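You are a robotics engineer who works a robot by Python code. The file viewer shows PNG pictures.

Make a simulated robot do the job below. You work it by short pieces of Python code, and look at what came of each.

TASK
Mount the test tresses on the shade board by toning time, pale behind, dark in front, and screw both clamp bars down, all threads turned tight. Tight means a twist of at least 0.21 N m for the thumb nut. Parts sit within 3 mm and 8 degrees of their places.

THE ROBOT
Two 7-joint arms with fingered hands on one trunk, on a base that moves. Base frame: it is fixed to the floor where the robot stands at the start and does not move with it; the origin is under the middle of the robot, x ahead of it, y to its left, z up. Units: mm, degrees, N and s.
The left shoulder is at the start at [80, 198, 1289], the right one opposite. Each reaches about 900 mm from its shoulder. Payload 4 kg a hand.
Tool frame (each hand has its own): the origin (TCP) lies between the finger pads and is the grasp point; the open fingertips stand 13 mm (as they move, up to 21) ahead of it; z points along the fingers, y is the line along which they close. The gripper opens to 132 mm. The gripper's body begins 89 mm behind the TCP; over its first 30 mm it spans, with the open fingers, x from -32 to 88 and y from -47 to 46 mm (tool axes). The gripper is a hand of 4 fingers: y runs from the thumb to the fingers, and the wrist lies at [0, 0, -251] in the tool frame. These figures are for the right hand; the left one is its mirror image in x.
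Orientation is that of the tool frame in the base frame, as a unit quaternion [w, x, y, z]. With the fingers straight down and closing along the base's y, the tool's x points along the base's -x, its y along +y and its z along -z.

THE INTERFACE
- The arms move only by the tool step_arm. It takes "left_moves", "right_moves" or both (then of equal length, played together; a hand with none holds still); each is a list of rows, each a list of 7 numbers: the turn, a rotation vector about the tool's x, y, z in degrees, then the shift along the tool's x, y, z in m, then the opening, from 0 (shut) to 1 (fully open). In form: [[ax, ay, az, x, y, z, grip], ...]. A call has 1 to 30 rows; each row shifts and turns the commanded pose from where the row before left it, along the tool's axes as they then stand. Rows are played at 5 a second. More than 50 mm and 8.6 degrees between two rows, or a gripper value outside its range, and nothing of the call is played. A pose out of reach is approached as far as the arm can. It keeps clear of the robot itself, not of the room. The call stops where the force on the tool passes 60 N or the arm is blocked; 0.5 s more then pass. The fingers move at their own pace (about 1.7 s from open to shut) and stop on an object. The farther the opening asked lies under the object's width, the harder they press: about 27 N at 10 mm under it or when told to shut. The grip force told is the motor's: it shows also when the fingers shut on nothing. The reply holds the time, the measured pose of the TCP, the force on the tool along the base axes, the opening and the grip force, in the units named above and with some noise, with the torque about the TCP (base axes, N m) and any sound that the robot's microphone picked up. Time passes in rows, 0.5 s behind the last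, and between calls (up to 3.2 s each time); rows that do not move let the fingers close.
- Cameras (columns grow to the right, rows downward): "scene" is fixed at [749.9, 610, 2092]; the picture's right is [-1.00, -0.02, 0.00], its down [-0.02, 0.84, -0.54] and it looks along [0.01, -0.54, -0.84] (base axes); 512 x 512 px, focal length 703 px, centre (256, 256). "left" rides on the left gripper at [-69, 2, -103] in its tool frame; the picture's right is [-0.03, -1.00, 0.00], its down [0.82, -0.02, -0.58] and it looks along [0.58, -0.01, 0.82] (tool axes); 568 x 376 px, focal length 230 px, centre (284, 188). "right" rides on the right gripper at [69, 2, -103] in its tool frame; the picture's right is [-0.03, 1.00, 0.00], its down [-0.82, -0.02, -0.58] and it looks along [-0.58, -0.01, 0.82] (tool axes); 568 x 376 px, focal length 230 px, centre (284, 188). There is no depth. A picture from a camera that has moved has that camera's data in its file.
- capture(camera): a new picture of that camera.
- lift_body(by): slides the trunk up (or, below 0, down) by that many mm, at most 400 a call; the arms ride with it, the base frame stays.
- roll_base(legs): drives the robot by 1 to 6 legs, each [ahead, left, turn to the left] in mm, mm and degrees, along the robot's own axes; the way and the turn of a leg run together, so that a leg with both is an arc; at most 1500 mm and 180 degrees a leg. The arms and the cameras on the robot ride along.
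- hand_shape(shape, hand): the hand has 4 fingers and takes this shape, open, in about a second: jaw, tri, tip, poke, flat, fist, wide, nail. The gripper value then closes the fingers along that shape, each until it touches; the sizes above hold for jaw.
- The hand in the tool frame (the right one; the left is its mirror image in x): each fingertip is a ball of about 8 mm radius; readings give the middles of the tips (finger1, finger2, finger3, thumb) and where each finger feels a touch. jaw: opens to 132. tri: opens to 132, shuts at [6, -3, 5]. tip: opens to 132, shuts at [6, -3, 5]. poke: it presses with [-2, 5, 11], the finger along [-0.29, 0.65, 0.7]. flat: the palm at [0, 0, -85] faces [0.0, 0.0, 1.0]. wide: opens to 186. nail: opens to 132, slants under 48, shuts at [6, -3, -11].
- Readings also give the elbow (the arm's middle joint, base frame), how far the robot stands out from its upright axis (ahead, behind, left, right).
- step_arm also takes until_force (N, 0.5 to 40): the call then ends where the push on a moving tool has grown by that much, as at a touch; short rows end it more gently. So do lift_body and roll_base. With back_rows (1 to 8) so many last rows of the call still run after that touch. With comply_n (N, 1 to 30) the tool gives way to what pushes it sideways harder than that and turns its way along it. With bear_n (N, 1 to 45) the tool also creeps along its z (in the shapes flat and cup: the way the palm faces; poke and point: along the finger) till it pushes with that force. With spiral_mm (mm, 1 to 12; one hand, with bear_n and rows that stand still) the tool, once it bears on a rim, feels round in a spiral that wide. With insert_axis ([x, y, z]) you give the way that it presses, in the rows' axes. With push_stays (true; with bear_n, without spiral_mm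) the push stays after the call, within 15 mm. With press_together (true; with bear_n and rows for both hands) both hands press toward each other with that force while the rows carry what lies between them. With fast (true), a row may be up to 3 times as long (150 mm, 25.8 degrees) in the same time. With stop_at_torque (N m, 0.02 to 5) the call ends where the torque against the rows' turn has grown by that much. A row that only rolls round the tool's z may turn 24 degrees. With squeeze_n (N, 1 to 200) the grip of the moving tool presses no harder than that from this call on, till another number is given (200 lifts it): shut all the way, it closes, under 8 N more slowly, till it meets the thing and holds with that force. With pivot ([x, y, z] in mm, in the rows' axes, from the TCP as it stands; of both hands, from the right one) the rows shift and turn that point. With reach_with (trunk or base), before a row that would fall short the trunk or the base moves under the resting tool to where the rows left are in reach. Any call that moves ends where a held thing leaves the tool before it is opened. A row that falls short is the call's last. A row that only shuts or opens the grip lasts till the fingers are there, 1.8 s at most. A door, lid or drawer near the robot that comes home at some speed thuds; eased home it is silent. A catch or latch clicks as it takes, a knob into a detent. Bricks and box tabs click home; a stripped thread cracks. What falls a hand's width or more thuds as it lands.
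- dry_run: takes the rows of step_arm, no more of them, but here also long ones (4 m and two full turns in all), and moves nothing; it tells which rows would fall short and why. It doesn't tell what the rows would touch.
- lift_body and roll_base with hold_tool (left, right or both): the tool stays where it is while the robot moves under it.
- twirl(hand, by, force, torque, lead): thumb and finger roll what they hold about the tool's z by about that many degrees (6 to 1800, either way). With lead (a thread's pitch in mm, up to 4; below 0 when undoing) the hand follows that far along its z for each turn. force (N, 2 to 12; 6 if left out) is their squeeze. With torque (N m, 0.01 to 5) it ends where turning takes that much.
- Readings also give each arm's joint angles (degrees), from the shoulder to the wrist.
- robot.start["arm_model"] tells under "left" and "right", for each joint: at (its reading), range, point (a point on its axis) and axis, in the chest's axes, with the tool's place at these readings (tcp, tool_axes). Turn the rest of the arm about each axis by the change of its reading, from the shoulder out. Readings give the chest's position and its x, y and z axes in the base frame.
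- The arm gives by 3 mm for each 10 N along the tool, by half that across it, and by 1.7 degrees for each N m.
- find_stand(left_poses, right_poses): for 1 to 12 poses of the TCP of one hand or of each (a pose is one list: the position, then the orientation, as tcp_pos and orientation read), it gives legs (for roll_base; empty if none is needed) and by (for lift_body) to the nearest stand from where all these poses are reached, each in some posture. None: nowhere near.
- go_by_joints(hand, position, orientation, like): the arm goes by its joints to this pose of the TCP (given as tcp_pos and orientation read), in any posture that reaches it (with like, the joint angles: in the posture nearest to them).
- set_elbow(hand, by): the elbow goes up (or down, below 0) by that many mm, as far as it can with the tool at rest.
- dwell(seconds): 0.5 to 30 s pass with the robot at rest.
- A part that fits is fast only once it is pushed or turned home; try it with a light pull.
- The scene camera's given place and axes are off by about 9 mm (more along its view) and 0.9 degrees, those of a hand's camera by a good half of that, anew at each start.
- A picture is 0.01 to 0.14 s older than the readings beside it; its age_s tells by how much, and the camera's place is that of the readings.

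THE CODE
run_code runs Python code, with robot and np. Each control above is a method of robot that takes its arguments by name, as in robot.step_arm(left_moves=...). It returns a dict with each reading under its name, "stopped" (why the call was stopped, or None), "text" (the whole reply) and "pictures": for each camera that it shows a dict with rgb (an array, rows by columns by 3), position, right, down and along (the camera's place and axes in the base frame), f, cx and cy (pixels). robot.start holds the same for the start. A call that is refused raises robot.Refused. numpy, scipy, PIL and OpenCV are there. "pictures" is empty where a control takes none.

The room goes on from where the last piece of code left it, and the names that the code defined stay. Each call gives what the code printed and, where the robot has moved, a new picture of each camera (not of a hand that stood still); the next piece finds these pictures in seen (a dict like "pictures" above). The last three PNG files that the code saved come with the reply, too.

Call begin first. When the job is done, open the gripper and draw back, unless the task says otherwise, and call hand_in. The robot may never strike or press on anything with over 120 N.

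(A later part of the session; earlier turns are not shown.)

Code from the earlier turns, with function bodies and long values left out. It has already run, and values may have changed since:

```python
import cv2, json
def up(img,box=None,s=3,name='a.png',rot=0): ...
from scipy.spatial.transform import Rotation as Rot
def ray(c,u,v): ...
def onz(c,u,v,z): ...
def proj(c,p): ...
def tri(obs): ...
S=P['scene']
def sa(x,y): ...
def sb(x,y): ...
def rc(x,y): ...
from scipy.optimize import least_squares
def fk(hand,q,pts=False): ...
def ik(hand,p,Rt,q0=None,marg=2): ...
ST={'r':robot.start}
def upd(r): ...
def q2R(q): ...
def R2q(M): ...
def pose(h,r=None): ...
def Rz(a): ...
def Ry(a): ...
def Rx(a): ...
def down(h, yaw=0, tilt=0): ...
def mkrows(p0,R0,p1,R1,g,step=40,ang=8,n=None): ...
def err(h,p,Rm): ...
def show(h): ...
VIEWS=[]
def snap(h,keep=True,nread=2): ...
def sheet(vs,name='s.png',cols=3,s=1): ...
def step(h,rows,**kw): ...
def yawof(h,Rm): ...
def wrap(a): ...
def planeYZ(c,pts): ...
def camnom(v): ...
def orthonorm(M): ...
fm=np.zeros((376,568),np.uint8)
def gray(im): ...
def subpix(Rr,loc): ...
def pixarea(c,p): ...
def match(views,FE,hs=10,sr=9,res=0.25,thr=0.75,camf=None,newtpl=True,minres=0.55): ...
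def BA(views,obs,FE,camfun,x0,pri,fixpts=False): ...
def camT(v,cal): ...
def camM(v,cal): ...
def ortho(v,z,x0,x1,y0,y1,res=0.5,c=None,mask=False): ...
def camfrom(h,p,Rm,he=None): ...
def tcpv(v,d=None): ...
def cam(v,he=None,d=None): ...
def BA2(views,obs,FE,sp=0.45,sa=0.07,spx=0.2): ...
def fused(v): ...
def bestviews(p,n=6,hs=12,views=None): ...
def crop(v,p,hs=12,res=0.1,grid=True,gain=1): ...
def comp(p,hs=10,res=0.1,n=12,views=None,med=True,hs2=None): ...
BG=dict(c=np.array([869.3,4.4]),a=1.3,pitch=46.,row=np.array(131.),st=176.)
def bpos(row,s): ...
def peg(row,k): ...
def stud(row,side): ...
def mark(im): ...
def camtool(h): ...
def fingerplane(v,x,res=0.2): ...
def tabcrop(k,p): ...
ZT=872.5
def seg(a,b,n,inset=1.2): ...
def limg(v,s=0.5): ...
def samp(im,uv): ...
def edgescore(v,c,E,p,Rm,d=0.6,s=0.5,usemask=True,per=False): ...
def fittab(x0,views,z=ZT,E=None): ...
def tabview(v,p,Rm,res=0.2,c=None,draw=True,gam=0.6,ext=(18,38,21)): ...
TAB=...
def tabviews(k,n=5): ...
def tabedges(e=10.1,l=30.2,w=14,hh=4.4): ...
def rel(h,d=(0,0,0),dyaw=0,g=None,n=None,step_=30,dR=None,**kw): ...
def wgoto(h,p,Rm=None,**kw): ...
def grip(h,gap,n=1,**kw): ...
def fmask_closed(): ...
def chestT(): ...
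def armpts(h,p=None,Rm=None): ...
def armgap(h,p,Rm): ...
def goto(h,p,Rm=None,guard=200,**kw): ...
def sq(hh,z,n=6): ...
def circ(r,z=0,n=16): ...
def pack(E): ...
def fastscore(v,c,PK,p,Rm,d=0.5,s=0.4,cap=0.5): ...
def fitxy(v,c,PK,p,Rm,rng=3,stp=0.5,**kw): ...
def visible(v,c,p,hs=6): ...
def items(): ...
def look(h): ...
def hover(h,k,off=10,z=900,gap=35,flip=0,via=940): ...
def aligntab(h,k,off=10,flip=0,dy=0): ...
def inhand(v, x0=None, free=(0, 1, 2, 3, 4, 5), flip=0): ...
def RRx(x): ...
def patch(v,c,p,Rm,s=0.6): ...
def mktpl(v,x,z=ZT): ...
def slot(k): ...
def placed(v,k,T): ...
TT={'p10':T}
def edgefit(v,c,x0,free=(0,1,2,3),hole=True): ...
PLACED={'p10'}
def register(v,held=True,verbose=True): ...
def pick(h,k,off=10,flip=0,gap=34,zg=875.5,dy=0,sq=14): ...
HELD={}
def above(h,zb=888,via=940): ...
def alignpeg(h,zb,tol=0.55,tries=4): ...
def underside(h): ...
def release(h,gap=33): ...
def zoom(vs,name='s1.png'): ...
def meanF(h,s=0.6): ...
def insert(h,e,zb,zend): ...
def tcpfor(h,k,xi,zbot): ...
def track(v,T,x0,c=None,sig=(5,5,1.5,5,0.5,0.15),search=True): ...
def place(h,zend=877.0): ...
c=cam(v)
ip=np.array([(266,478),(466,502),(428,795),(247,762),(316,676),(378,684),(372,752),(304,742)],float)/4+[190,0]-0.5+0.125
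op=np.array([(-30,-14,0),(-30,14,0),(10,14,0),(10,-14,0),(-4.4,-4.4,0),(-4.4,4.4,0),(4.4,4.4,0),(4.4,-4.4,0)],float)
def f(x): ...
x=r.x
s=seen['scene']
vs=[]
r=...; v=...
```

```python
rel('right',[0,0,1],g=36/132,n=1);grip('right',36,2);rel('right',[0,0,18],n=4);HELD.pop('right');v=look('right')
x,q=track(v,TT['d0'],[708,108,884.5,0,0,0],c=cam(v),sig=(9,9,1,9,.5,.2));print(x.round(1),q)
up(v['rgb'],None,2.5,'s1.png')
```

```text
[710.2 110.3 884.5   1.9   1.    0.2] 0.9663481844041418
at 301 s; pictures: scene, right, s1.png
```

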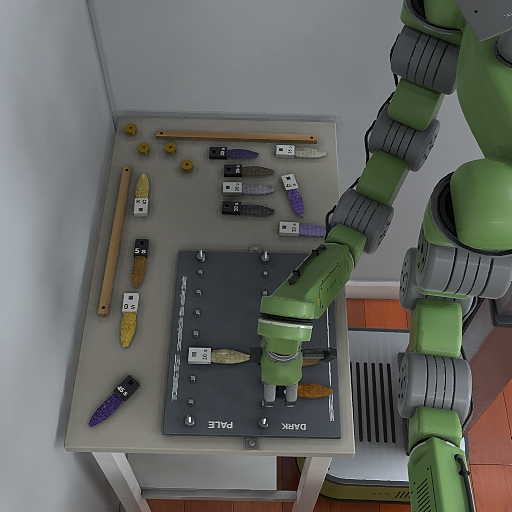

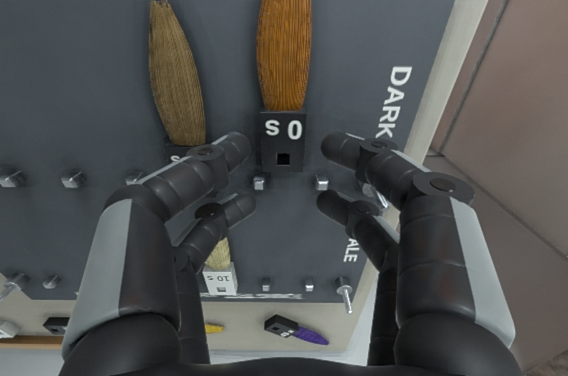

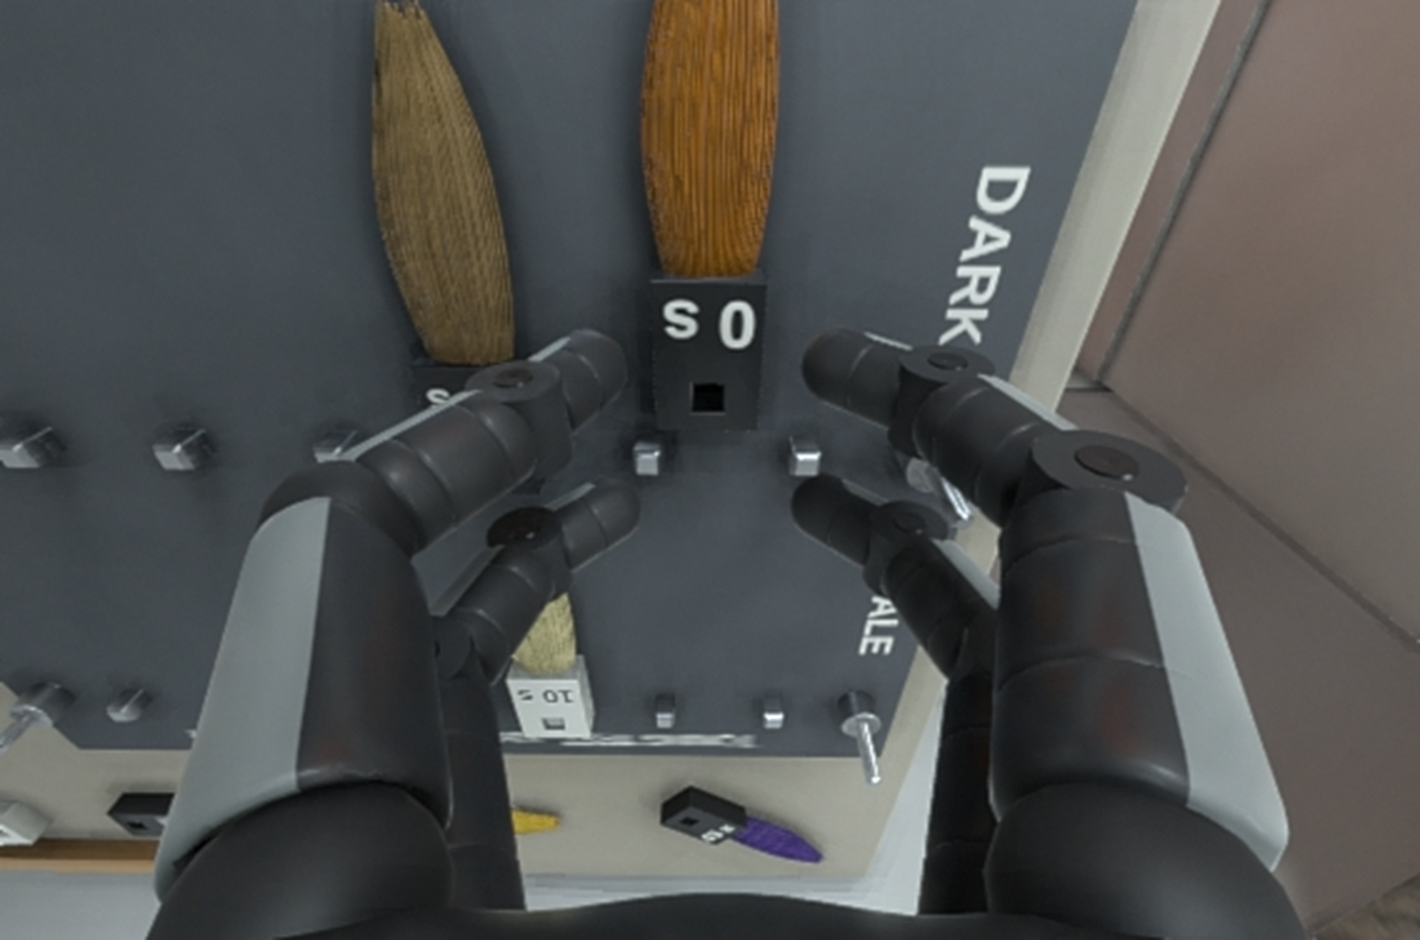

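```python
def aligntab(h,k,off=10,flip=0,dy=0,zt=ZT):
    v=look(h);v2=dict(v);v2['fm']=np.zeros_like(fm);x=fittab(TAB[k],[v2],z=zt);p,Rm=tcpv(v)
    tgt=np.r_[x[:2],0]+Rz(x[2])@[-off,dy,0];d=np.r_[tgt[:2]-p[:2],0];dyaw=wrap(x[2]+flip-yawof(h,Rm))
    tilt=np.degrees(Rot.from_matrix(down(h,yawof(h,Rm))@Rm.T).as_rotvec())
    print(k,'map diff',(x-TAB[k]).round(1),'move',d.round(2),round(dyaw,2),'z',p[2].round(1),'tilt',tilt.round(2))
    return v,x,p,d,Rot.from_rotvec(np.radians(tilt)).as_matrix(),dyaw
def pick(h,k,off=10,gap=34,zg=2.2,dy=0,sq=11,zt=ZT,shut=18,lift=24,newT=True):
    flip=0;hover(h,k,off,zt+27.5,gap,flip,via=max(940,zt+55))
    v,x,p,d,dT,dyaw=aligntab(h,k,off,flip,dy,zt)
    assert np.abs(x-TAB[k]).max()<4
    rel(h,d*0.85+[0,0,zt+17-p[2]],dR=Rz(dyaw)@dT)
    for i in range(3):
        v,x,p,d,dT,dyaw=aligntab(h,k,off,flip,dy,zt)
        if np.abs(d).max()<1.2: break
        rel(h,d*0.7)
    if newT or k not in TT: TT[k]=mktpl(v,x,zt)
    T=TT[k]
    r=rel(h,d*0.6+[0,0,zt+zg-p[2]],n=7,until_force=2.5)
    v=look(h);xi,q=track(v,T,[off,-dy,-zg,-flip,0,0]);print('  before grip',xi.round(2),round(q,3),'z',tcpv(v)[0][2].round(1))
    if r['stopped'] and tcpv(v)[0][2]>zt+zg+1.5: raise RuntimeError('touched early')
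    dz=0.5*(xi[2]+zt-tcpv(v)[0][2])+zg;dx=xi[0]-off
    if abs(dz)>0.6 or abs(dx)>1.0:
        rel(h,Rz(x[2])@[dx*0.7,0,0]+[0,0,dz*0.9]);v=look(h);xi,q=track(v,T,xi);print('  before grip',xi.round(2),round(q,3))
    r=grip(h,shut,1,squeeze_n=sq);print('  gap',r[h+'_finger_gap'],r[h+'_gripper_force'],r.get(h+'_touch'))
    rel(h,[0,0,lift],n=4);v=look(h);xi,q=track(v,T,xi,sig=(5,5,1.5,5,1.5,.3));print('  held',xi.round(2),round(q,3),'gap',ST['r'][h+'_finger_gap'],ST['r'][h+'_gripper_force'])
    HELD[h]=(k,xi);assert q>0.8 and abs(xi[4])<4 and abs(xi[5])<4
    return v
TAB['d0']=np.array([710.2,110.3,1.9])
wgoto('right',[673,109,915],down('right',1.9),step_=15)
va=pick('right','d0',off=37,gap=36,zt=884.5,sq=7,shut=21,lift=8,newT=False)
vs=[va]
for i in range(2):
    r=upd(robot.dwell(seconds=6));v=look('right');vs.append(v);print(track(v,TT['d0'],HELD['right'][1],sig=(5,5,1.5,5,1.5,.3)),r['right_finger_gap'],r['right_gripper_force'],r.get('right_touch'))
zoom(vs)
```

```text
d0 map diff [ 0.6  0.4 -9.8] move [1.48 6.94 0.  ] -9.64 z 912.7 tilt [ 0.   -0.38  0.  ]
Traceback (most recent call last):
  File "code49", line 31, in <module>
    va=pick('right','d0',off=37,gap=36,zt=884.5,sq=7,shut=21,lift=8,newT=False)
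  File "code49", line 11, in pick
    assert np.abs(x-TAB[k]).max()<4
           ^^^^^^^^^^^^^^^^^^^^^^^^
AssertionError
at 303 s; pictures: scene, right
```

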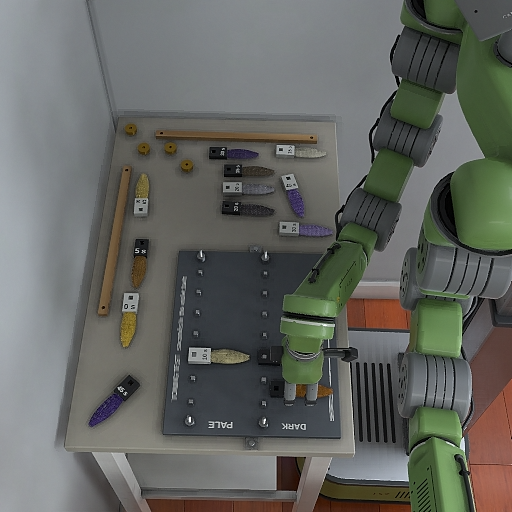

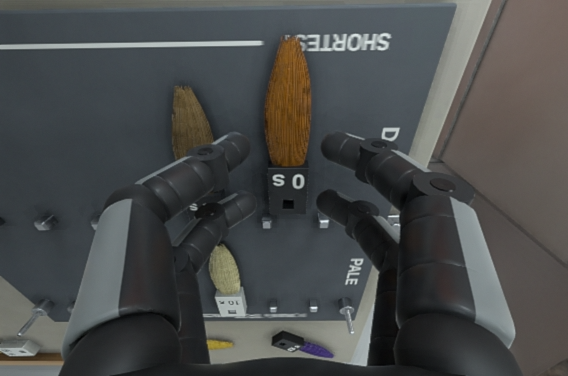

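```python
def aligntab(h,k,off=10,flip=0,dy=0,zt=ZT):
    v=look(h);v2=dict(v);v2['fm']=np.zeros_like(fm);p,Rm=tcpv(v)
    if zt>880:
        x,q=track(v,TT[k],[*TAB[k][:2],zt,TAB[k][2],0,0],c=cam(v),sig=(5,5,.05,5,.05,.05));x=x[[0,1,3]];assert q>0.8
    else: x=fittab(TAB[k],[v2],z=zt)
    tgt=np.r_[x[:2],0]+Rz(x[2])@[-off,dy,0];d=np.r_[tgt[:2]-p[:2],0];dyaw=wrap(x[2]+flip-yawof(h,Rm))
    tilt=np.degrees(Rot.from_matrix(down(h,yawof(h,Rm))@Rm.T).as_rotvec())
    print(k,'map diff',(x-TAB[k]).round(1),'move',d.round(2),round(dyaw,2),'z',p[2].round(1),'tilt',tilt.round(2))
    return v,x,p,d,Rot.from_rotvec(np.radians(tilt)).as_matrix(),dyaw
va=pick('right','d0',off=37,gap=36,zt=884.5,sq=7,shut=21,lift=8,newT=False)
vs=[va]
for i in range(2):
    r=upd(robot.dwell(seconds=6));v=look('right');vs.append(v);print(track(v,TT['d0'],HELD['right'][1],sig=(5,5,1.5,5,1.5,.3)),r['right_finger_gap'],r['right_gripper_force'],r.get('right_touch'))
zoom(vs)
```

```text
d0 map diff [-0.8 -0.  -0.1] move [-0.68  0.29  0.  ] -0.06 z 911.0 tilt [-0.02  0.1  -0.  ]
d0 map diff [ 0.6  0.1 -0.3] move [ 0.67 -0.48  0.  ] -0.21 z 902.9 tilt [-0.02  0.07 -0.  ]
  before grip [36.15 -0.85 -1.86  0.23  0.67  0.34] 0.973 z 885.7
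  before grip [37.36 -0.87 -2.12  0.03  0.6   0.16] 0.974
  gap 21.6 3.1 [[20.6, 10.5, 10.5], [-18.0, 13.6, 5.7], [-18.4, -15.1, 5.0], [18.2, -9.6, 10.0]]
STOPPED stopped in row 3 (right hand): the held thing left the tool; the commanded pose is now the measured one
  held [37.08 -1.23 -2.89 -0.57 -1.02  0.39] 0.975 gap 21.1 0.0
(array([37.0839179 , -0.89395884, -1.67922997, -0.27186782, -1.17872748,  0.64077468]), np.float64(0.9732781440489207)) 22.0 0.1 [None, [-17.8, 13.5, 5.1], [-18.5, -13.2, 4.7], None]
(array([37.04176142, -1.01993031, -1.72431448, -0.44105191, -1.2170724 ,  0.38938572]), np.float64(0.9745773251824219)) 21.7 0.0 [None, [-18.6, 13.9, 5.5], [-19.0, -14.0, 4.8], None]
at 324 s; pictures: scene, right, s1.png
```

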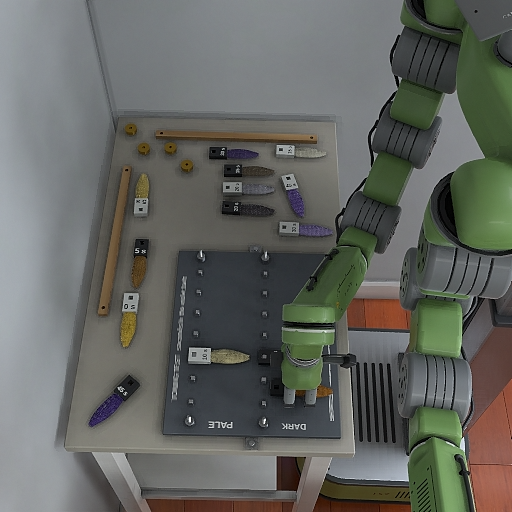

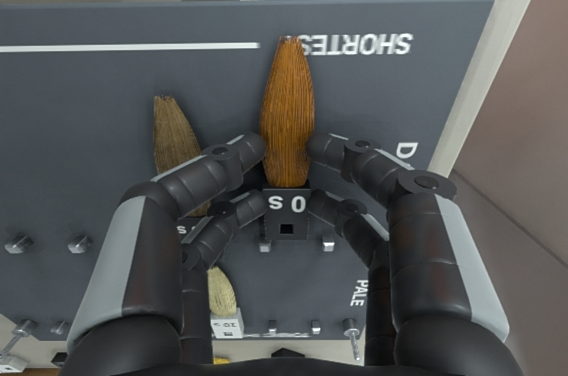

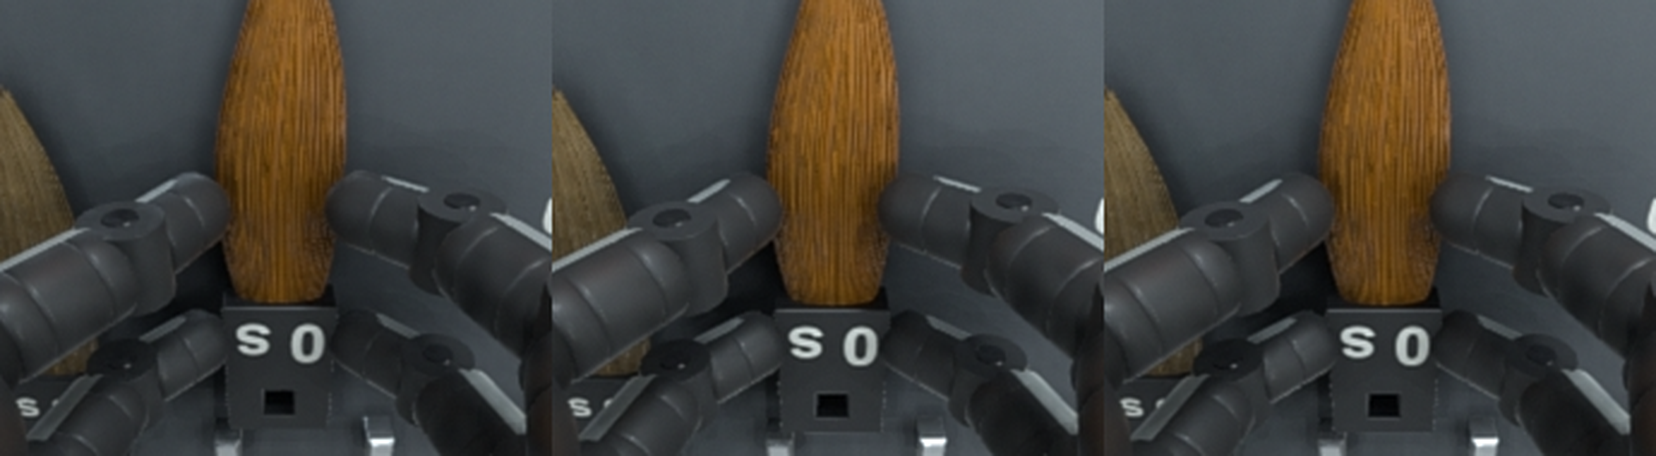

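```python
print(tcpv(v)[0],ST['r']['right_fingertips'])
vs=[]
for i in range(2):
    r=rel('right',[0,0,6],n=4);v=look('right');vs.append(v);print(tcpv(v)[0][2].round(1),track(v,TT['d0'],HELD['right'][1],sig=(5,5,1.5,5,3,.5)),r['right_finger_gap'],r['right_gripper_force'],r.get('right_touch'),r['right_fingertips'])
r=upd(robot.dwell(seconds=8));v=look('right');vs.append(v);print(track(v,TT['d0'],HELD['right'][1],sig=(5,5,1.5,5,3,.5)),r['right_finger_gap'],r['right_gripper_force'],r.get('right_touch'))
zoom(vs)
```

```text
[672.34619837 108.34308545 888.77500107] [[18.2, 18.0, 5.5], [-17.8, 19.2, 5.3], [-17.3, -18.7, 5.0], [18.8, -17.8, 4.8]]
894.6 (array([37.15699448, -1.16134873, -1.69084723, -0.46648635, -1.33355562,  0.68397973]), np.float64(0.9750319323954928)) 21.8 0.1 [None, [-18.2, 13.5, 4.9], [-19.2, -13.8, 5.4], None] [[18.2, 18.0, 5.5], [-17.8, 19.2, 5.3], [-17.3, -18.7, 5.0], [18.8, -17.8, 4.8]]
899.1 (array([37.19826503, -1.19634366, -1.7618504 , -0.64858494, -1.26317771,  0.40275747]), np.float64(0.9742088592521154)) 21.7 0.0 [None, [-18.4, 13.3, 4.9], [-18.7, -13.5, 4.7], None] [[18.2, 18.0, 5.5], [-17.8, 19.2, 5.3], [-17.3, -18.7, 5.0], [18.8, -17.8, 4.8]]
(array([37.10892253, -1.12951305, -1.64745585, -0.38153787, -1.34340401,  0.5206446 ]), np.float64(0.9740305433545294)) 21.6 0.0 [None, [-18.0, 14.2, 4.5], [-18.8, -14.6, 4.7], None]
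at 336 s; pictures: scene, right, s1.png
```

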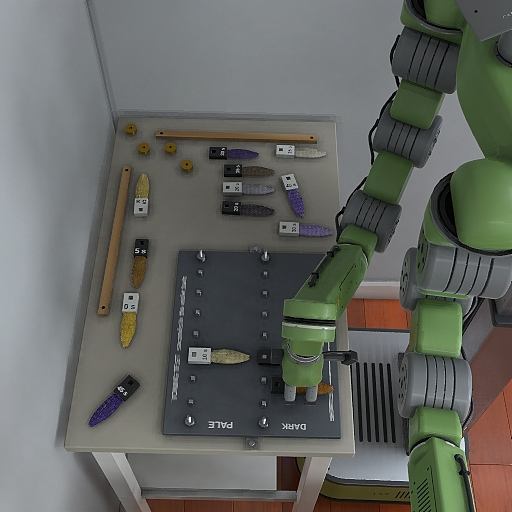

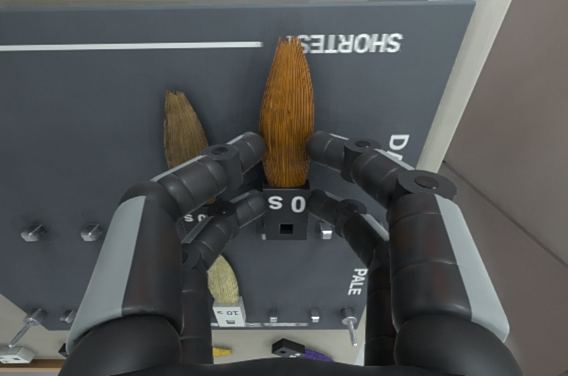

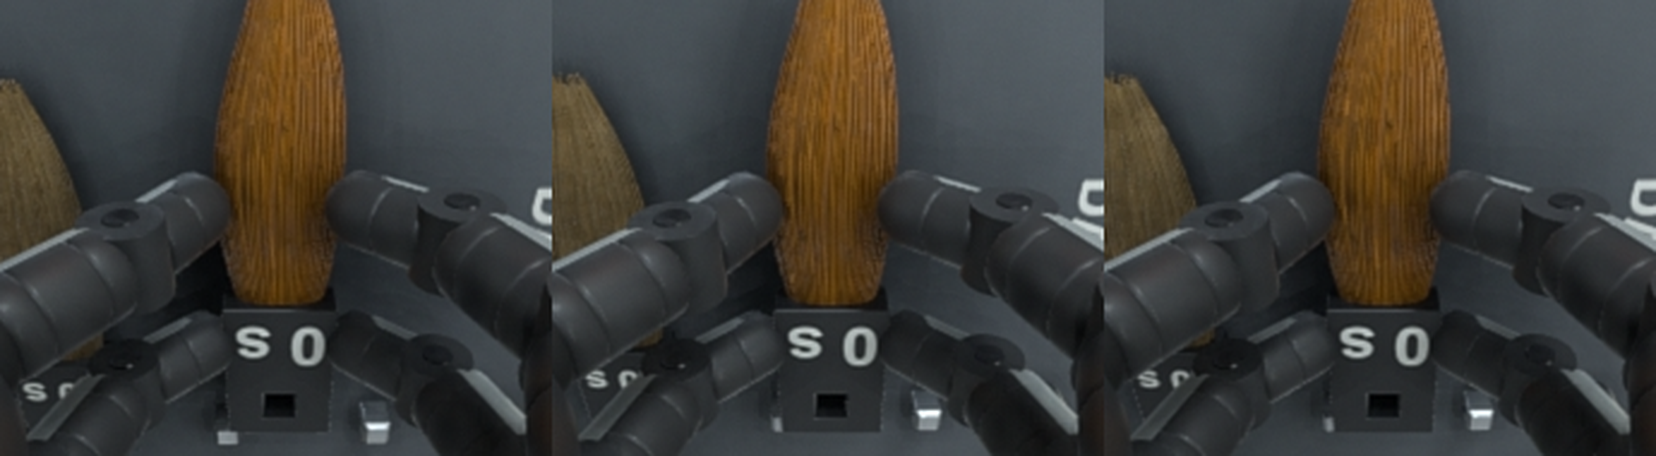

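```python
_register=register
def register(v,held=True,verbose=True):
    v=dict(v);v['fm']=v['fm'].copy()
    if v['h'] in HELD and HELD[v['h']][1][0]>20: v['fm'][:250,235:330]=1
    return _register(v,held,verbose)
h='right';HELD[h]=('d0',track(v,TT['d0'],HELD[h][1])[0])
rel(h,[0,0,8]);pt,Rt=tcpfor(h,*HELD[h],893);wgoto(h,pt,Rt,step_=12)
vb,e=alignpeg(h,887.5);vc=insert(h,e,887.5,876.5);zoom([vb,vc])
```

```text
reg [-0.14  0.33 -0.73] d4(-0.8,1.5)
  hand [37.1 -1.  -1.4 -0.5 -1.6  0.2] err [-0.64 -1.81 -5.  ] [ 0.    0.1  -0.11]
  reg [-0.61 -0.24 -0.12] d4(-0.8,-0.1)
  hand [37.  -1.  -1.5 -0.4 -1.2  0.2] err [-0.34  0.09  1.16] [ 0.02  0.07 -0.26]
STOPPED stopped in row 8 (right hand): the force on the tool changed by as much as was asked; the commanded pose now lies on the row's line, as far along as the tool got
  underside 880.4 [37.  -0.8 -1.6 -0.3 -0.5  0.1] 0.98 F [-1.1, 0.6, -0.7]
  F [-0.86  0.09  0.12] shift [-0.26  0.  ]
  underside 875.7 [37.  -0.9 -2.1 -0.3 -0.1  0.1] 0.97 F [-2.7, -0.8, -0.1]
  F [-2.73  0.04  0.17] shift [-0.82  0.  ]
  total shift [-1.08  0.  ]
at 345 s; pictures: scene, right, s1.png
```

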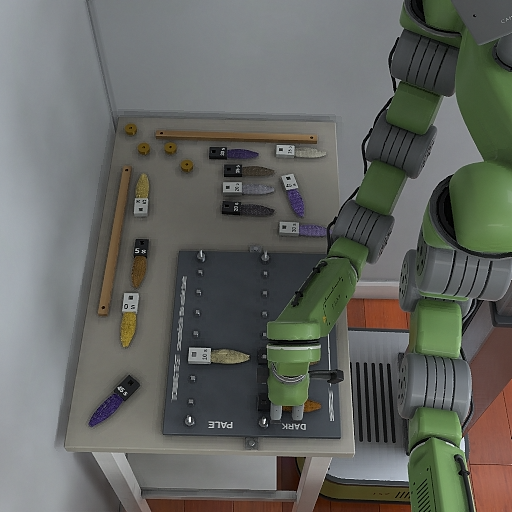

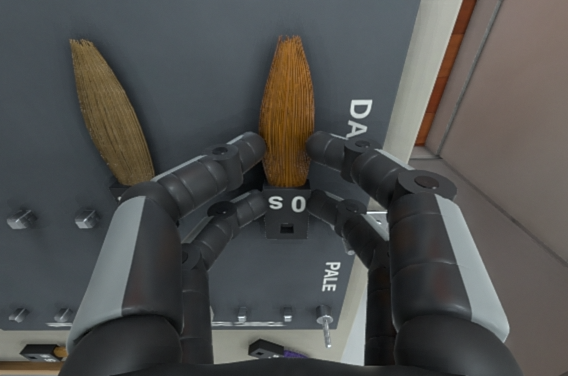

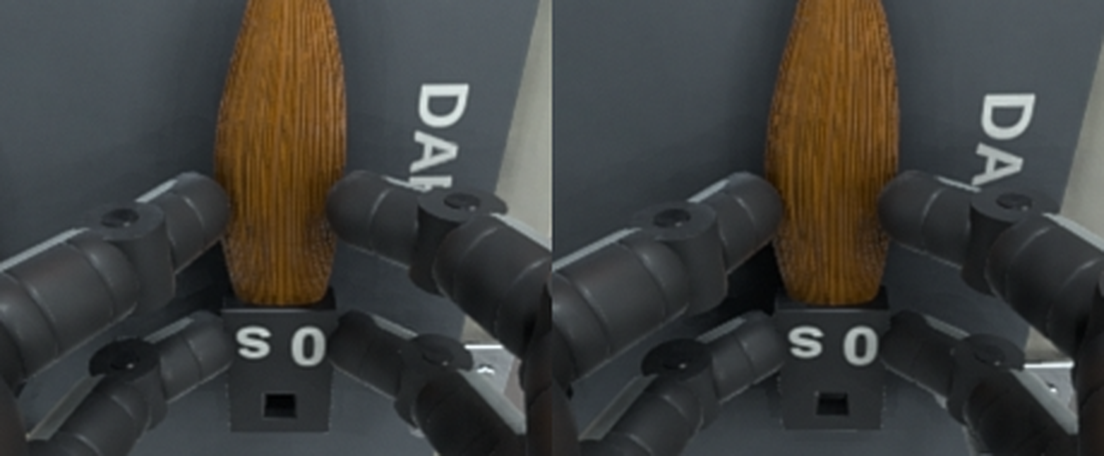

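```python
vd=release(h)
def place(h,zend=876.5):
    k,xi=HELD[h];p0,_=pose(h)
    if p0[2]<932: rel(h,[0,0,940-p0[2]])
    pt,Rt=tcpfor(h,k,xi,888)
    r=wgoto(h,np.r_[pt[:2],940],Rt,step_=35);assert not r['short']
    if slot(k)[1] in (0,6):
        v,e=alignpeg(h,924,1.5,2);r=rel(h,[e[0]*.5,e[1]*.5,e[2]-32],n=8,until_force=3)
        if r['stopped']: raise RuntimeError('touched on the way down')
    else:
        r=wgoto(h,pt+[0,0,6],Rt,step_=15);assert not r['short']
    vb,e=alignpeg(h,887.5);vc=insert(h,e,887.5,zend);return vb,vc
va=pick(h,'d20',dy=0.8);vb,vc=place(h);ve=release(h);zoom([vd,va,ve])
```

```text
reg [-0.3   0.13 -0.46] d4(-0.7,0.8)
d0 placed: off [-10.13  -1.44  12.35   4.7    2.97  11.33] match 0.14 F [0.0, 0.0, 0.0]
d20 map diff [ 0.5 -0.5  0.3] move [-0.09  0.93  0.  ] 0.32 z 899.6 tilt [-0.23  0.12  0.  ]
d20 map diff [ 0.3 -1.   1.3] move [-0.71  0.3   0.  ] 0.83 z 889.5 tilt [-0.18  0.01  0.  ]
  before grip [ 9.86  0.06 -2.66  0.92  0.24  0.02] 0.984 z 874.8
  gap 24.7 11.2 [[17.8, 14.8, 4.6], [-17.5, 13.2, 5.2], [-19.0, -14.8, 3.6], [18.5, -13.8, 5.0]]
  held [ 9.66 -0.68 -1.88 -0.24  1.    1.07] 0.951 gap 24.7 11.1
  reg [ 0.34 -0.52 -0.78] d1(0.1,-1.5) dR(-0.3,0.3)
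  hand [ 9.8 -0.8 -1.9 -0.7  0.9  0.1] err [-2.07 -0.11 -6.01] [ 0.06 -0.03  0.19]
  reg [ 0.11 -0.51  0.22] d1(0.3,-0.3) dR(0.3,-0.8)
  hand [ 9.8 -0.3 -2.1 -0.5  1.  -0. ] err [-0.57 -0.71  0.71] [0.07 0.02 0.01]
  reg [-0.7  -0.77 -0.81] d1(-1.2,-1.8) dR(-1.4,0.0)
  hand [ 9.8 -0.4 -2.  -0.8  0.8 -0.1] err [-0.3  -0.42  0.22] [0.08 0.02 0.3 ]
STOPPED stopped in row 10 (right hand): the force on the tool changed by as much as was asked; the commanded pose now lies on the row's line, as far along as the tool got
  underside 878.6 [ 9.8 -0.5 -2.2 -0.7  0.4 -0.1] 0.96 F [-2.3, -0.4, 0.4]
  F [-2.6  -0.78 -0.12] shift [-0.78 -0.23]
  underside 876.3 [10.1 -0.7 -2.3 -0.8  0.4 -0. ] 0.96 F [-0.4, -2.0, 0.6]
  F [ 0.56 -2.54  0.32] shift [ 0.   -0.76]
  total shift [-0.78 -1.  ]
  reg [ 0.5  -1.45 -0.53] d1(0.3,-2.2) dR(0.2,-0.9)
d20 placed: off [-0.38  0.59  0.19  1.62 -0.62  2.31] match 0.86 F [0.9, 0.2, 0.2]
at 377 s; pictures: scene, right, s1.png
```

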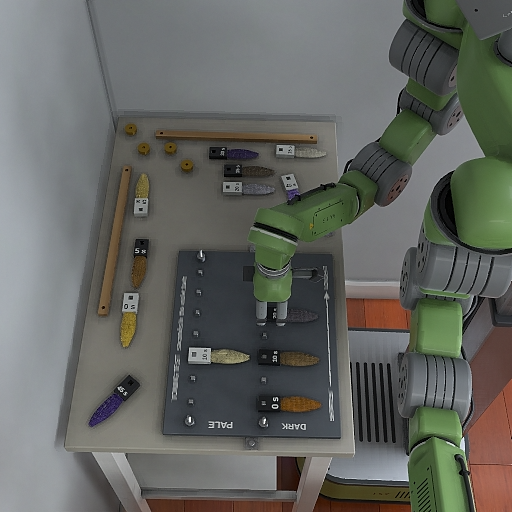

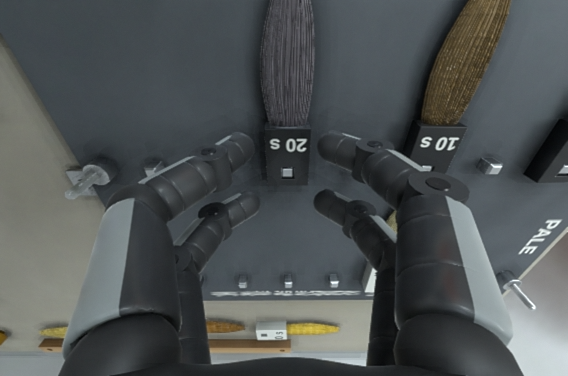

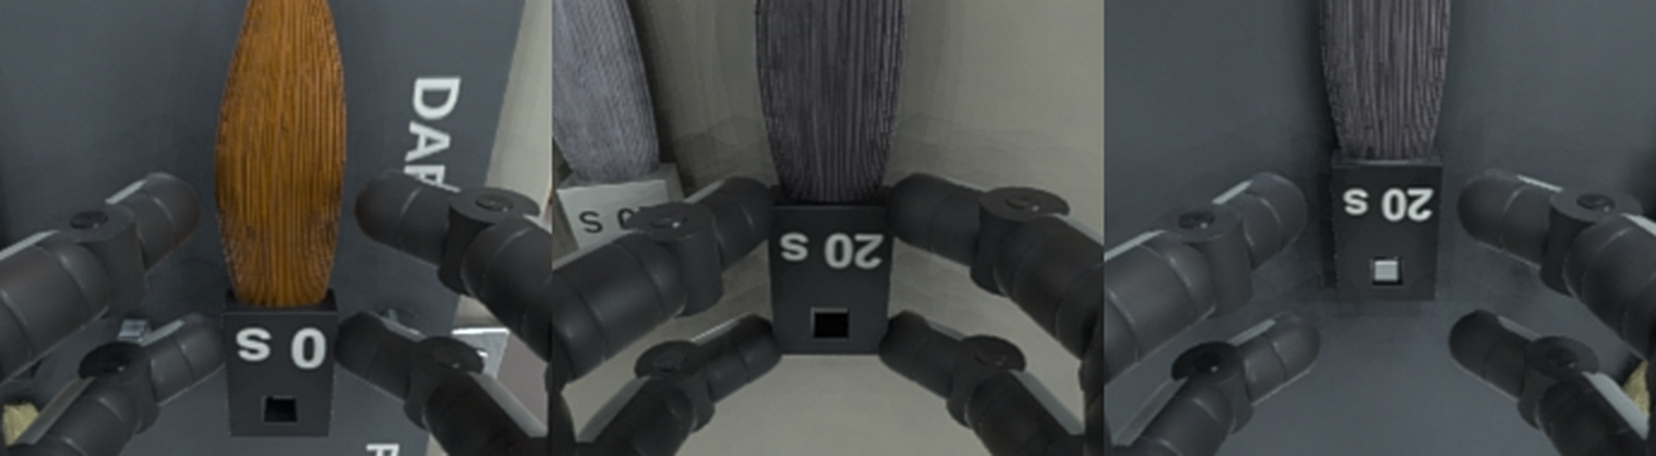

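```python
print(track(vd,TT['d0'],[37,-1,-2,0,0,0],sig=(5,5,5,5,3,1)),tcpv(vd)[0])
rel(h,[0,0,30]);wgoto(h,[725,125,940],down(h,1.2));wgoto(h,[735,125,928],down(h,1.2));v=look(h);d=register(v,False)
pg=peg('d',0);x0=np.array([pg[0]+d[0],pg[1]+d[1],884.6+d[2],BG['a'],0,0]);x,q=track(v,TT['d0'],x0,c=cam(v),sig=(5,5,3,5,3,2));print((x-x0).round(2),q)
up(v['rgb'],(130,0,440,260),4,'s1.png')
```

```text
(array([36.91798301, -0.85551352,  0.11906808,  0.04744491, -3.53852405,  1.25817954]), np.float64(0.9765612291160906)) [694.5897934  139.42827841 909.13738601]
  reg [-0.31 -0.35  0.17] d3(-0.1,-0.5) d20T(-0.4,-0.6)
[-0.24 -0.28 -0.13  2.48  0.04  2.78] 0.9008112437850202
at 381 s; pictures: scene, right, s1.png
```

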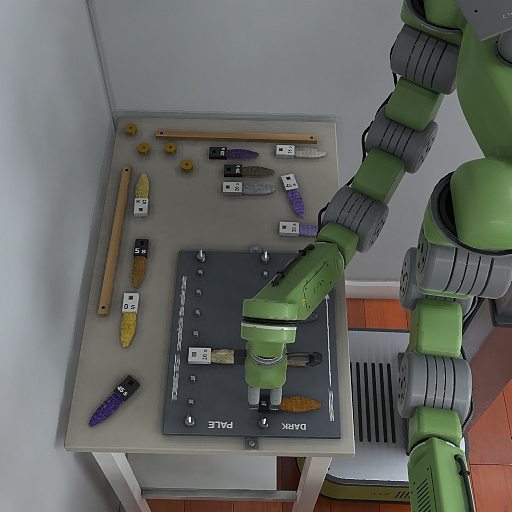

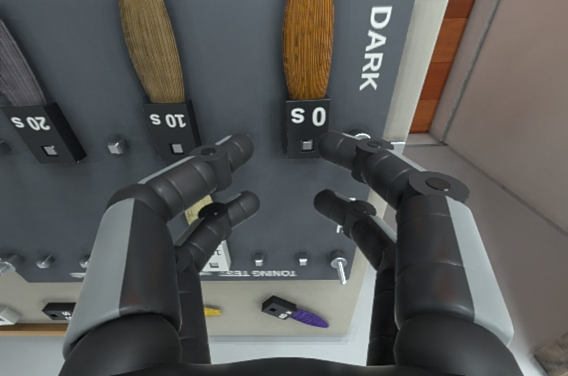

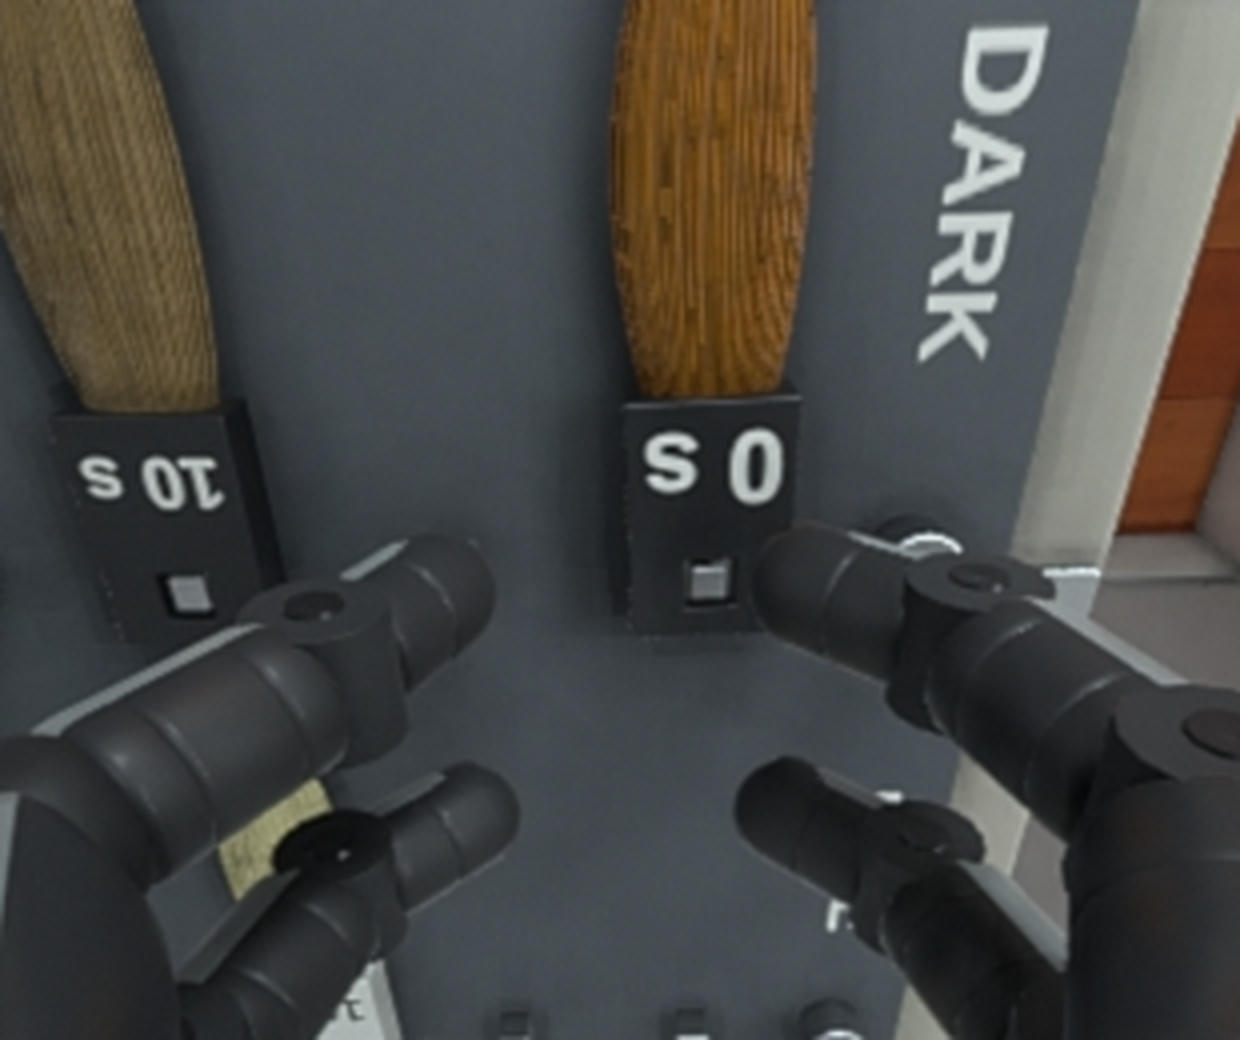

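```python
def touching(h):
    t=ST['r'].get(h+'_touch');return [] if t is None else [(i,x) for i,x in enumerate(t) if x is not None]
def release(h,gaps=(33,38,44)):
    k,xi=HELD[h]
    for g in gaps:
        grip(h,g,3);t=touching(h);print('  open',g,ST['r'][h+'_finger_gap'],t,ST['r'][h+'_wrist_force'])
        if not [x for i,x in t if abs(x[1])<16]: break
    else: raise RuntimeError('still touching')
    HELD.pop(h);rel(h,[0,0,5],n=2);v=look(h);xj,q=track(v,TT[k],xi-[0,0,9,0,0,0],sig=(5,5,5,5,3,1),search=False)
    if xj[2]>xi[2]-3: raise RuntimeError('came along %s'%xj)
    rel(h,[0,0,15],n=3);v=look(h);d=register(v)
    pg=peg(*slot(k));x0=np.array([pg[0]+d[0],pg[1]+d[1],884.6+d[2],BG['a'],0,0]);x,q=track(v,TT[k],x0,c=cam(v),sig=(5,5,3,5,3,.3),search=False)
    print(k,'placed: off',(x-x0).round(2),'match',round(q,2));PLACED.add(k)
    if q<0.7 or abs(x-x0)[:3].max()>2.6: zoom([v]);raise RuntimeError('check it')
    return v
_step=step
def step(h,rows,**kw):
    r=_step(h,rows,**kw)
    s=[l for l in r['text'].split('\n') if 'sound' in l.lower() or 'thud' in l or 'click' in l or 'crack' in l]
    if s: print('SOUND',s)
    return r
va=pick(h,'p20',dy=0.8);vb,vc=place(h);ve=release(h);zoom([va,vc,ve])
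```

```text
p20 map diff [-0.8 -1.3 -1.4] move [-3.34 -1.42  0.  ] -1.43 z 899.2 tilt [-0.13 -0.09  0.  ]
p20 map diff [-0.5 -1.4 -1.2] move [ 0.47 -0.26  0.  ] -0.27 z 888.8 tilt [ 0.45 -0.1  -0.  ]
  before grip [10.29 -0.61 -1.98 -0.32 -0.17  0.04] 0.983 z 874.3
  gap 24.8 10.9 [[18.5, 14.2, 4.9], [-17.7, 14.5, 4.7], [-18.6, -13.9, 3.8], [17.7, -14.4, 4.9]]
  held [10.24 -0.73 -0.9  -0.99 -0.84  0.21] 0.972 gap 24.7 11.4
  reg [ 0.11 -0.5  -0.47] p1(-0.1,-1.1) pR(-0.3,-0.0)
  hand [10.3 -0.7 -1.1 -0.8 -0.   0.2] err [ 2.69 -1.02 -6.45] [-0.12  0.16 -0.2 ]
  reg [ 0.65 -0.68 -0.56] p1(0.2,-1.5) pR(0.5,-0.1)
  hand [10.4 -0.7 -1.2 -0.8 -0.2  0.2] err [ 0.08 -0.05 -0.73] [-0.02  0.15 -0.22]
  underside 875.2 [10.2 -0.7 -0.9 -0.8  0.1  0.2] 0.93 F [1.0, -1.3, 0.5]
  F [ 0.21 -0.17 -0.45] shift [ 0. -0.]
  total shift [0. 0.]
  open 33 32.2 [] [0.1, -0.5, -0.4]
  reg [-0.32 -1.03 -0.65] p1(-0.7,-1.9) pR(-0.8,-0.4)
p20 placed: off [-0.59  0.34  0.35  0.59 -0.28  0.59] match 0.91
at 406 s; pictures: scene, right, s1.png
```

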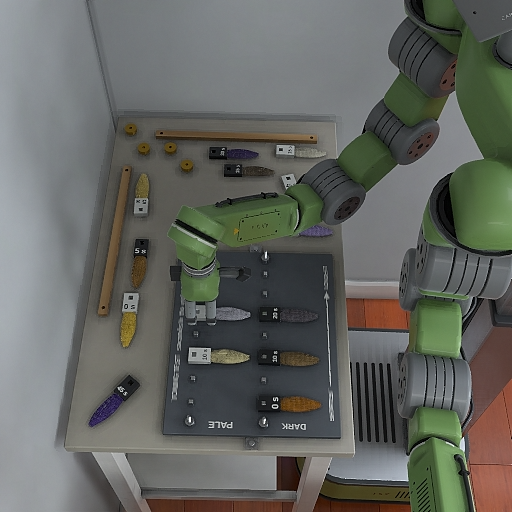

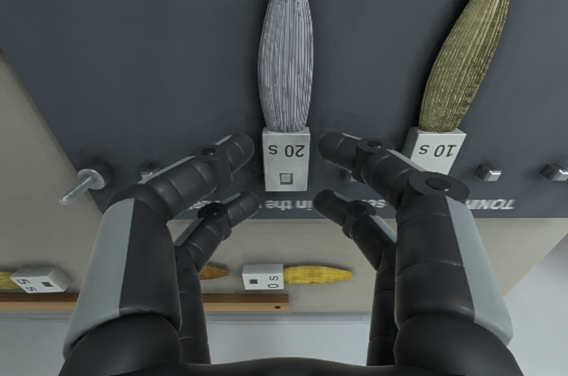

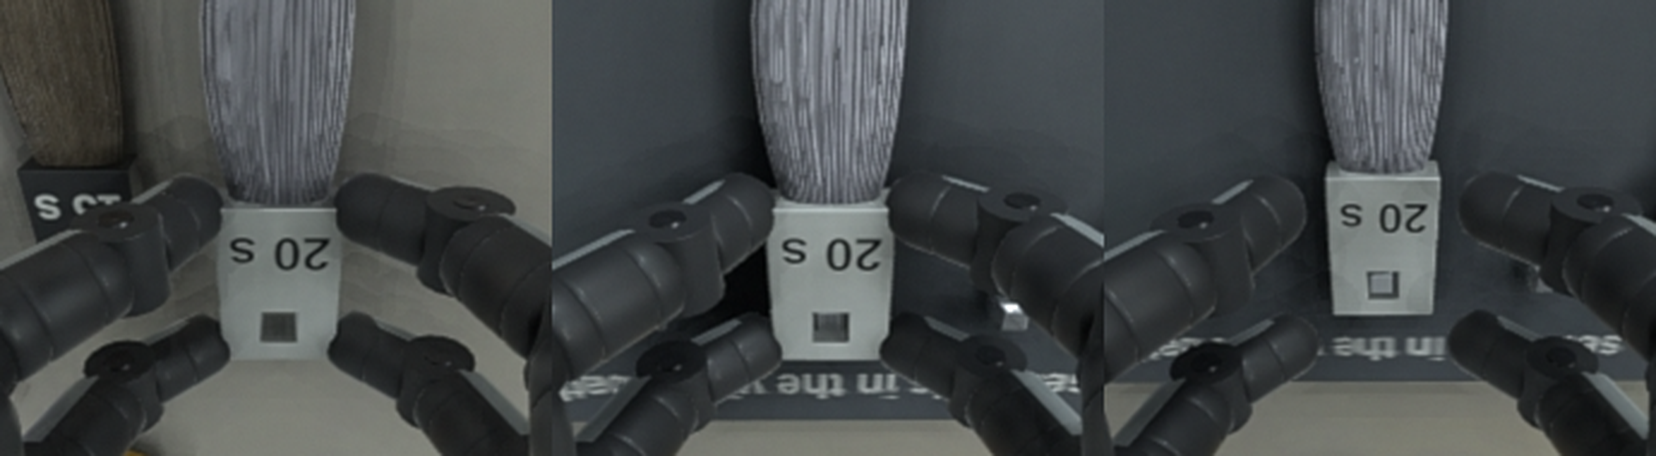

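```python
va=pick(h,'d15',dy=0.8,zg=2.5);vb,vc=place(h,878.0);ve=release(h,(32,36));zoom([va,vc,ve])
```

```text
d15 map diff [ 0.2 -1.2 -0.3] move [-0.64 -1.16  0.  ] -0.18 z 900.0 tilt [ 0.11  0.11 -0.  ]
d15 map diff [-0.9 -0.8  0.3] move [ 0.29 -0.78  0.  ] 0.42 z 890.2 tilt [0.01 0.06 0.  ]
  before grip [ 9.61  0.43 -2.76  0.46 -0.01  0.01] 0.99 z 874.3
  gap 23.7 11.5 [[18.9, 15.3, 5.0], [-17.3, 13.7, 4.9], [-18.3, -14.2, 4.9], [18.2, -12.7, 4.3]]
  held [ 9.64 -0.27 -2.43 -0.59  0.07  0.03] 0.964 gap 23.7 11.2
  reg [ 0.13 -0.6   1.05] d6(0.8,-2.0) dR(0.8,-1.8) d0T(0.7,0.6)
  hand [ 9.6 -0.3 -2.  -0.7 -0.1 -0. ] err [ 0.16 -0.39 -6.13] [-0.37 -0.39  0.21]
  reg [-0.22 -0.95 -0.98] d6(-1.0,0.1) d0T(-0.8,-2.2)
  hand [ 9.5 -0.5 -1.8 -1.  -0.1 -0.1] err [ 0.4  -0.06 -0.65] [-0.39 -0.36  0.55]
STOPPED stopped in row 10 (right hand): the force on the tool changed by as much as was asked; the commanded pose now lies on the row's line, as far along as the tool got
  underside 879.9 [ 9.7 -0.6 -2.  -0.8 -0.2 -0. ] 0.97 F [1.8, 0.8, -1.3]
  F [ 1.75 -0.12 -0.59] shift [ 0.52 -0.  ]
  underside 877.7 [ 9.5 -0.6 -1.9 -0.9  0.1 -0. ] 0.97 F [0.0, 1.5, 0.6]
  F [0.8  1.96 0.65] shift [0.24 0.59]
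  total shift [0.76 0.59]
  open 32 29.8 [] [0.2, 0.1, -0.2]
  reg [-0.16 -0.98 -0.8 ] d6(-0.5,-0.3) dR(-0.6,0.1) d0T(-0.8,-1.9)
d15 placed: off [ 0.02 -0.11 -0.35  0.5   0.77  0.57] match 0.87
at 435 s; pictures: scene, right, s1.png
```

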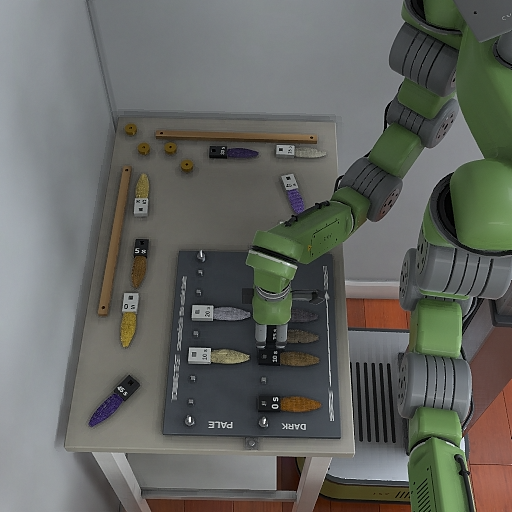

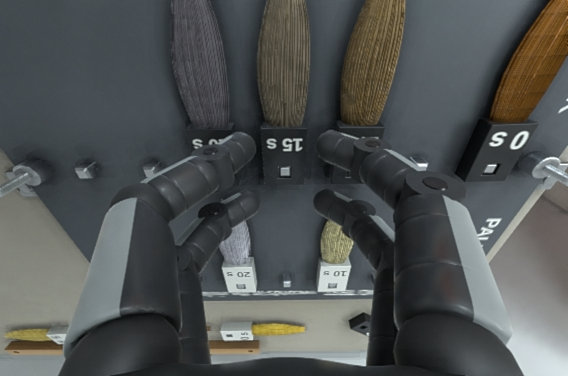

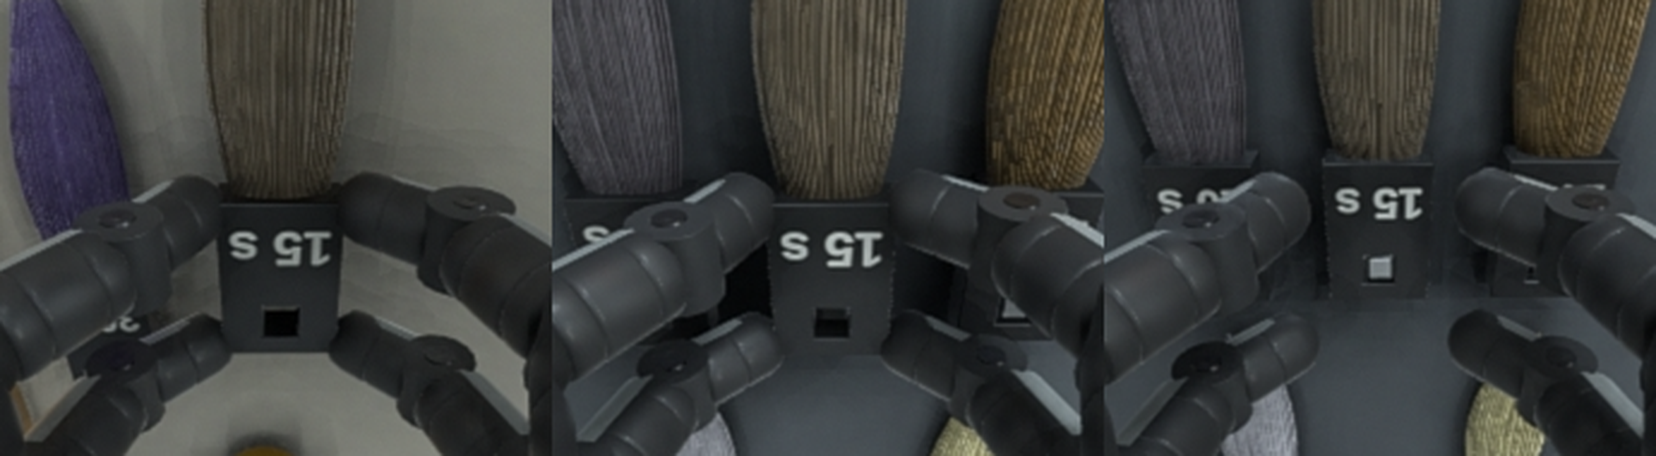

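```python
def hline(c,u,v):
    o,d=ray(c,u,v);n=np.array([-d[1],d[0]]);n/=np.linalg.norm(n);return n,n@o[:2]
Ls=[hline(cam(VIEWS[9]),283,350),hline(cam(VIEWS[11]),252,330),hline(cam(VIEWS[12]),60,270),hline(cam(VIEWS[14]),35,302)]
for pair in ((0,1),(0,3),(1,3)): print(np.linalg.solve([Ls[i][0] for i in pair],[Ls[i][1] for i in pair]).round())
# scene camera corrected by the known points
sp=[(stud('d',1),(263.6,422.5)),(stud('p',1),(189.7,421.3)),(stud('d',-1),(265.6,257.5)),(stud('p',-1),(201.3,256.3))]
for p,uv in sp: print(proj(S,p)-uv)
print('wrist',onz(S,137,181,1190),proj(S,np.array([915,-125,1190])),proj(S,np.array([915,-125,1030])))
big=np.zeros((0,))
def mosaic(z,x0,x1,y0,y1,res,views):
    acc=0;W=0
    for v in views:
        c=cam(v);im,m,dep=ortho(v,z,x0,x1,y0,y1,res,c,True)
        xs=x1-res*np.arange(im.shape[0]);ys=y1-res*np.arange(im.shape[1]);r2=(xs[:,None]-c['position'][0])**2+(ys[None]-c['position'][1])**2
        w=cv2.erode(m,np.ones((5,5),np.uint8))*(1/(r2+150**2)*150**2)**8;acc=acc+im*w[...,None];W=W+w
    return (acc/(W[...,None]+1e-30)).astype(np.uint8)
im=mosaic(871,600,1130,-600,30,0.5,VIEWS)
for x in range(650,1130,50): im[int((1130-x)/0.5),::6]=(255,0,0)
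for y in range(-550,30,50): im[::6,int((30-y)/0.5)]=(255,0,0)
up(im,None,1,'s1.png')
```

```text
[1087. -549.]
[1089. -551.]
[1088. -549.]
[ 6.79605354 -7.96777022]
[ 6.65340371 -6.60795884]
[ 2.53748452 -7.9996768 ]
[ 2.43995005 -6.67913335]
wrist [ 957.07870878 -103.26418236 1190.        ] [164.00638109 170.95399835] [173.62505565 226.50501642]
at 435 s; pictures: s1.png
```

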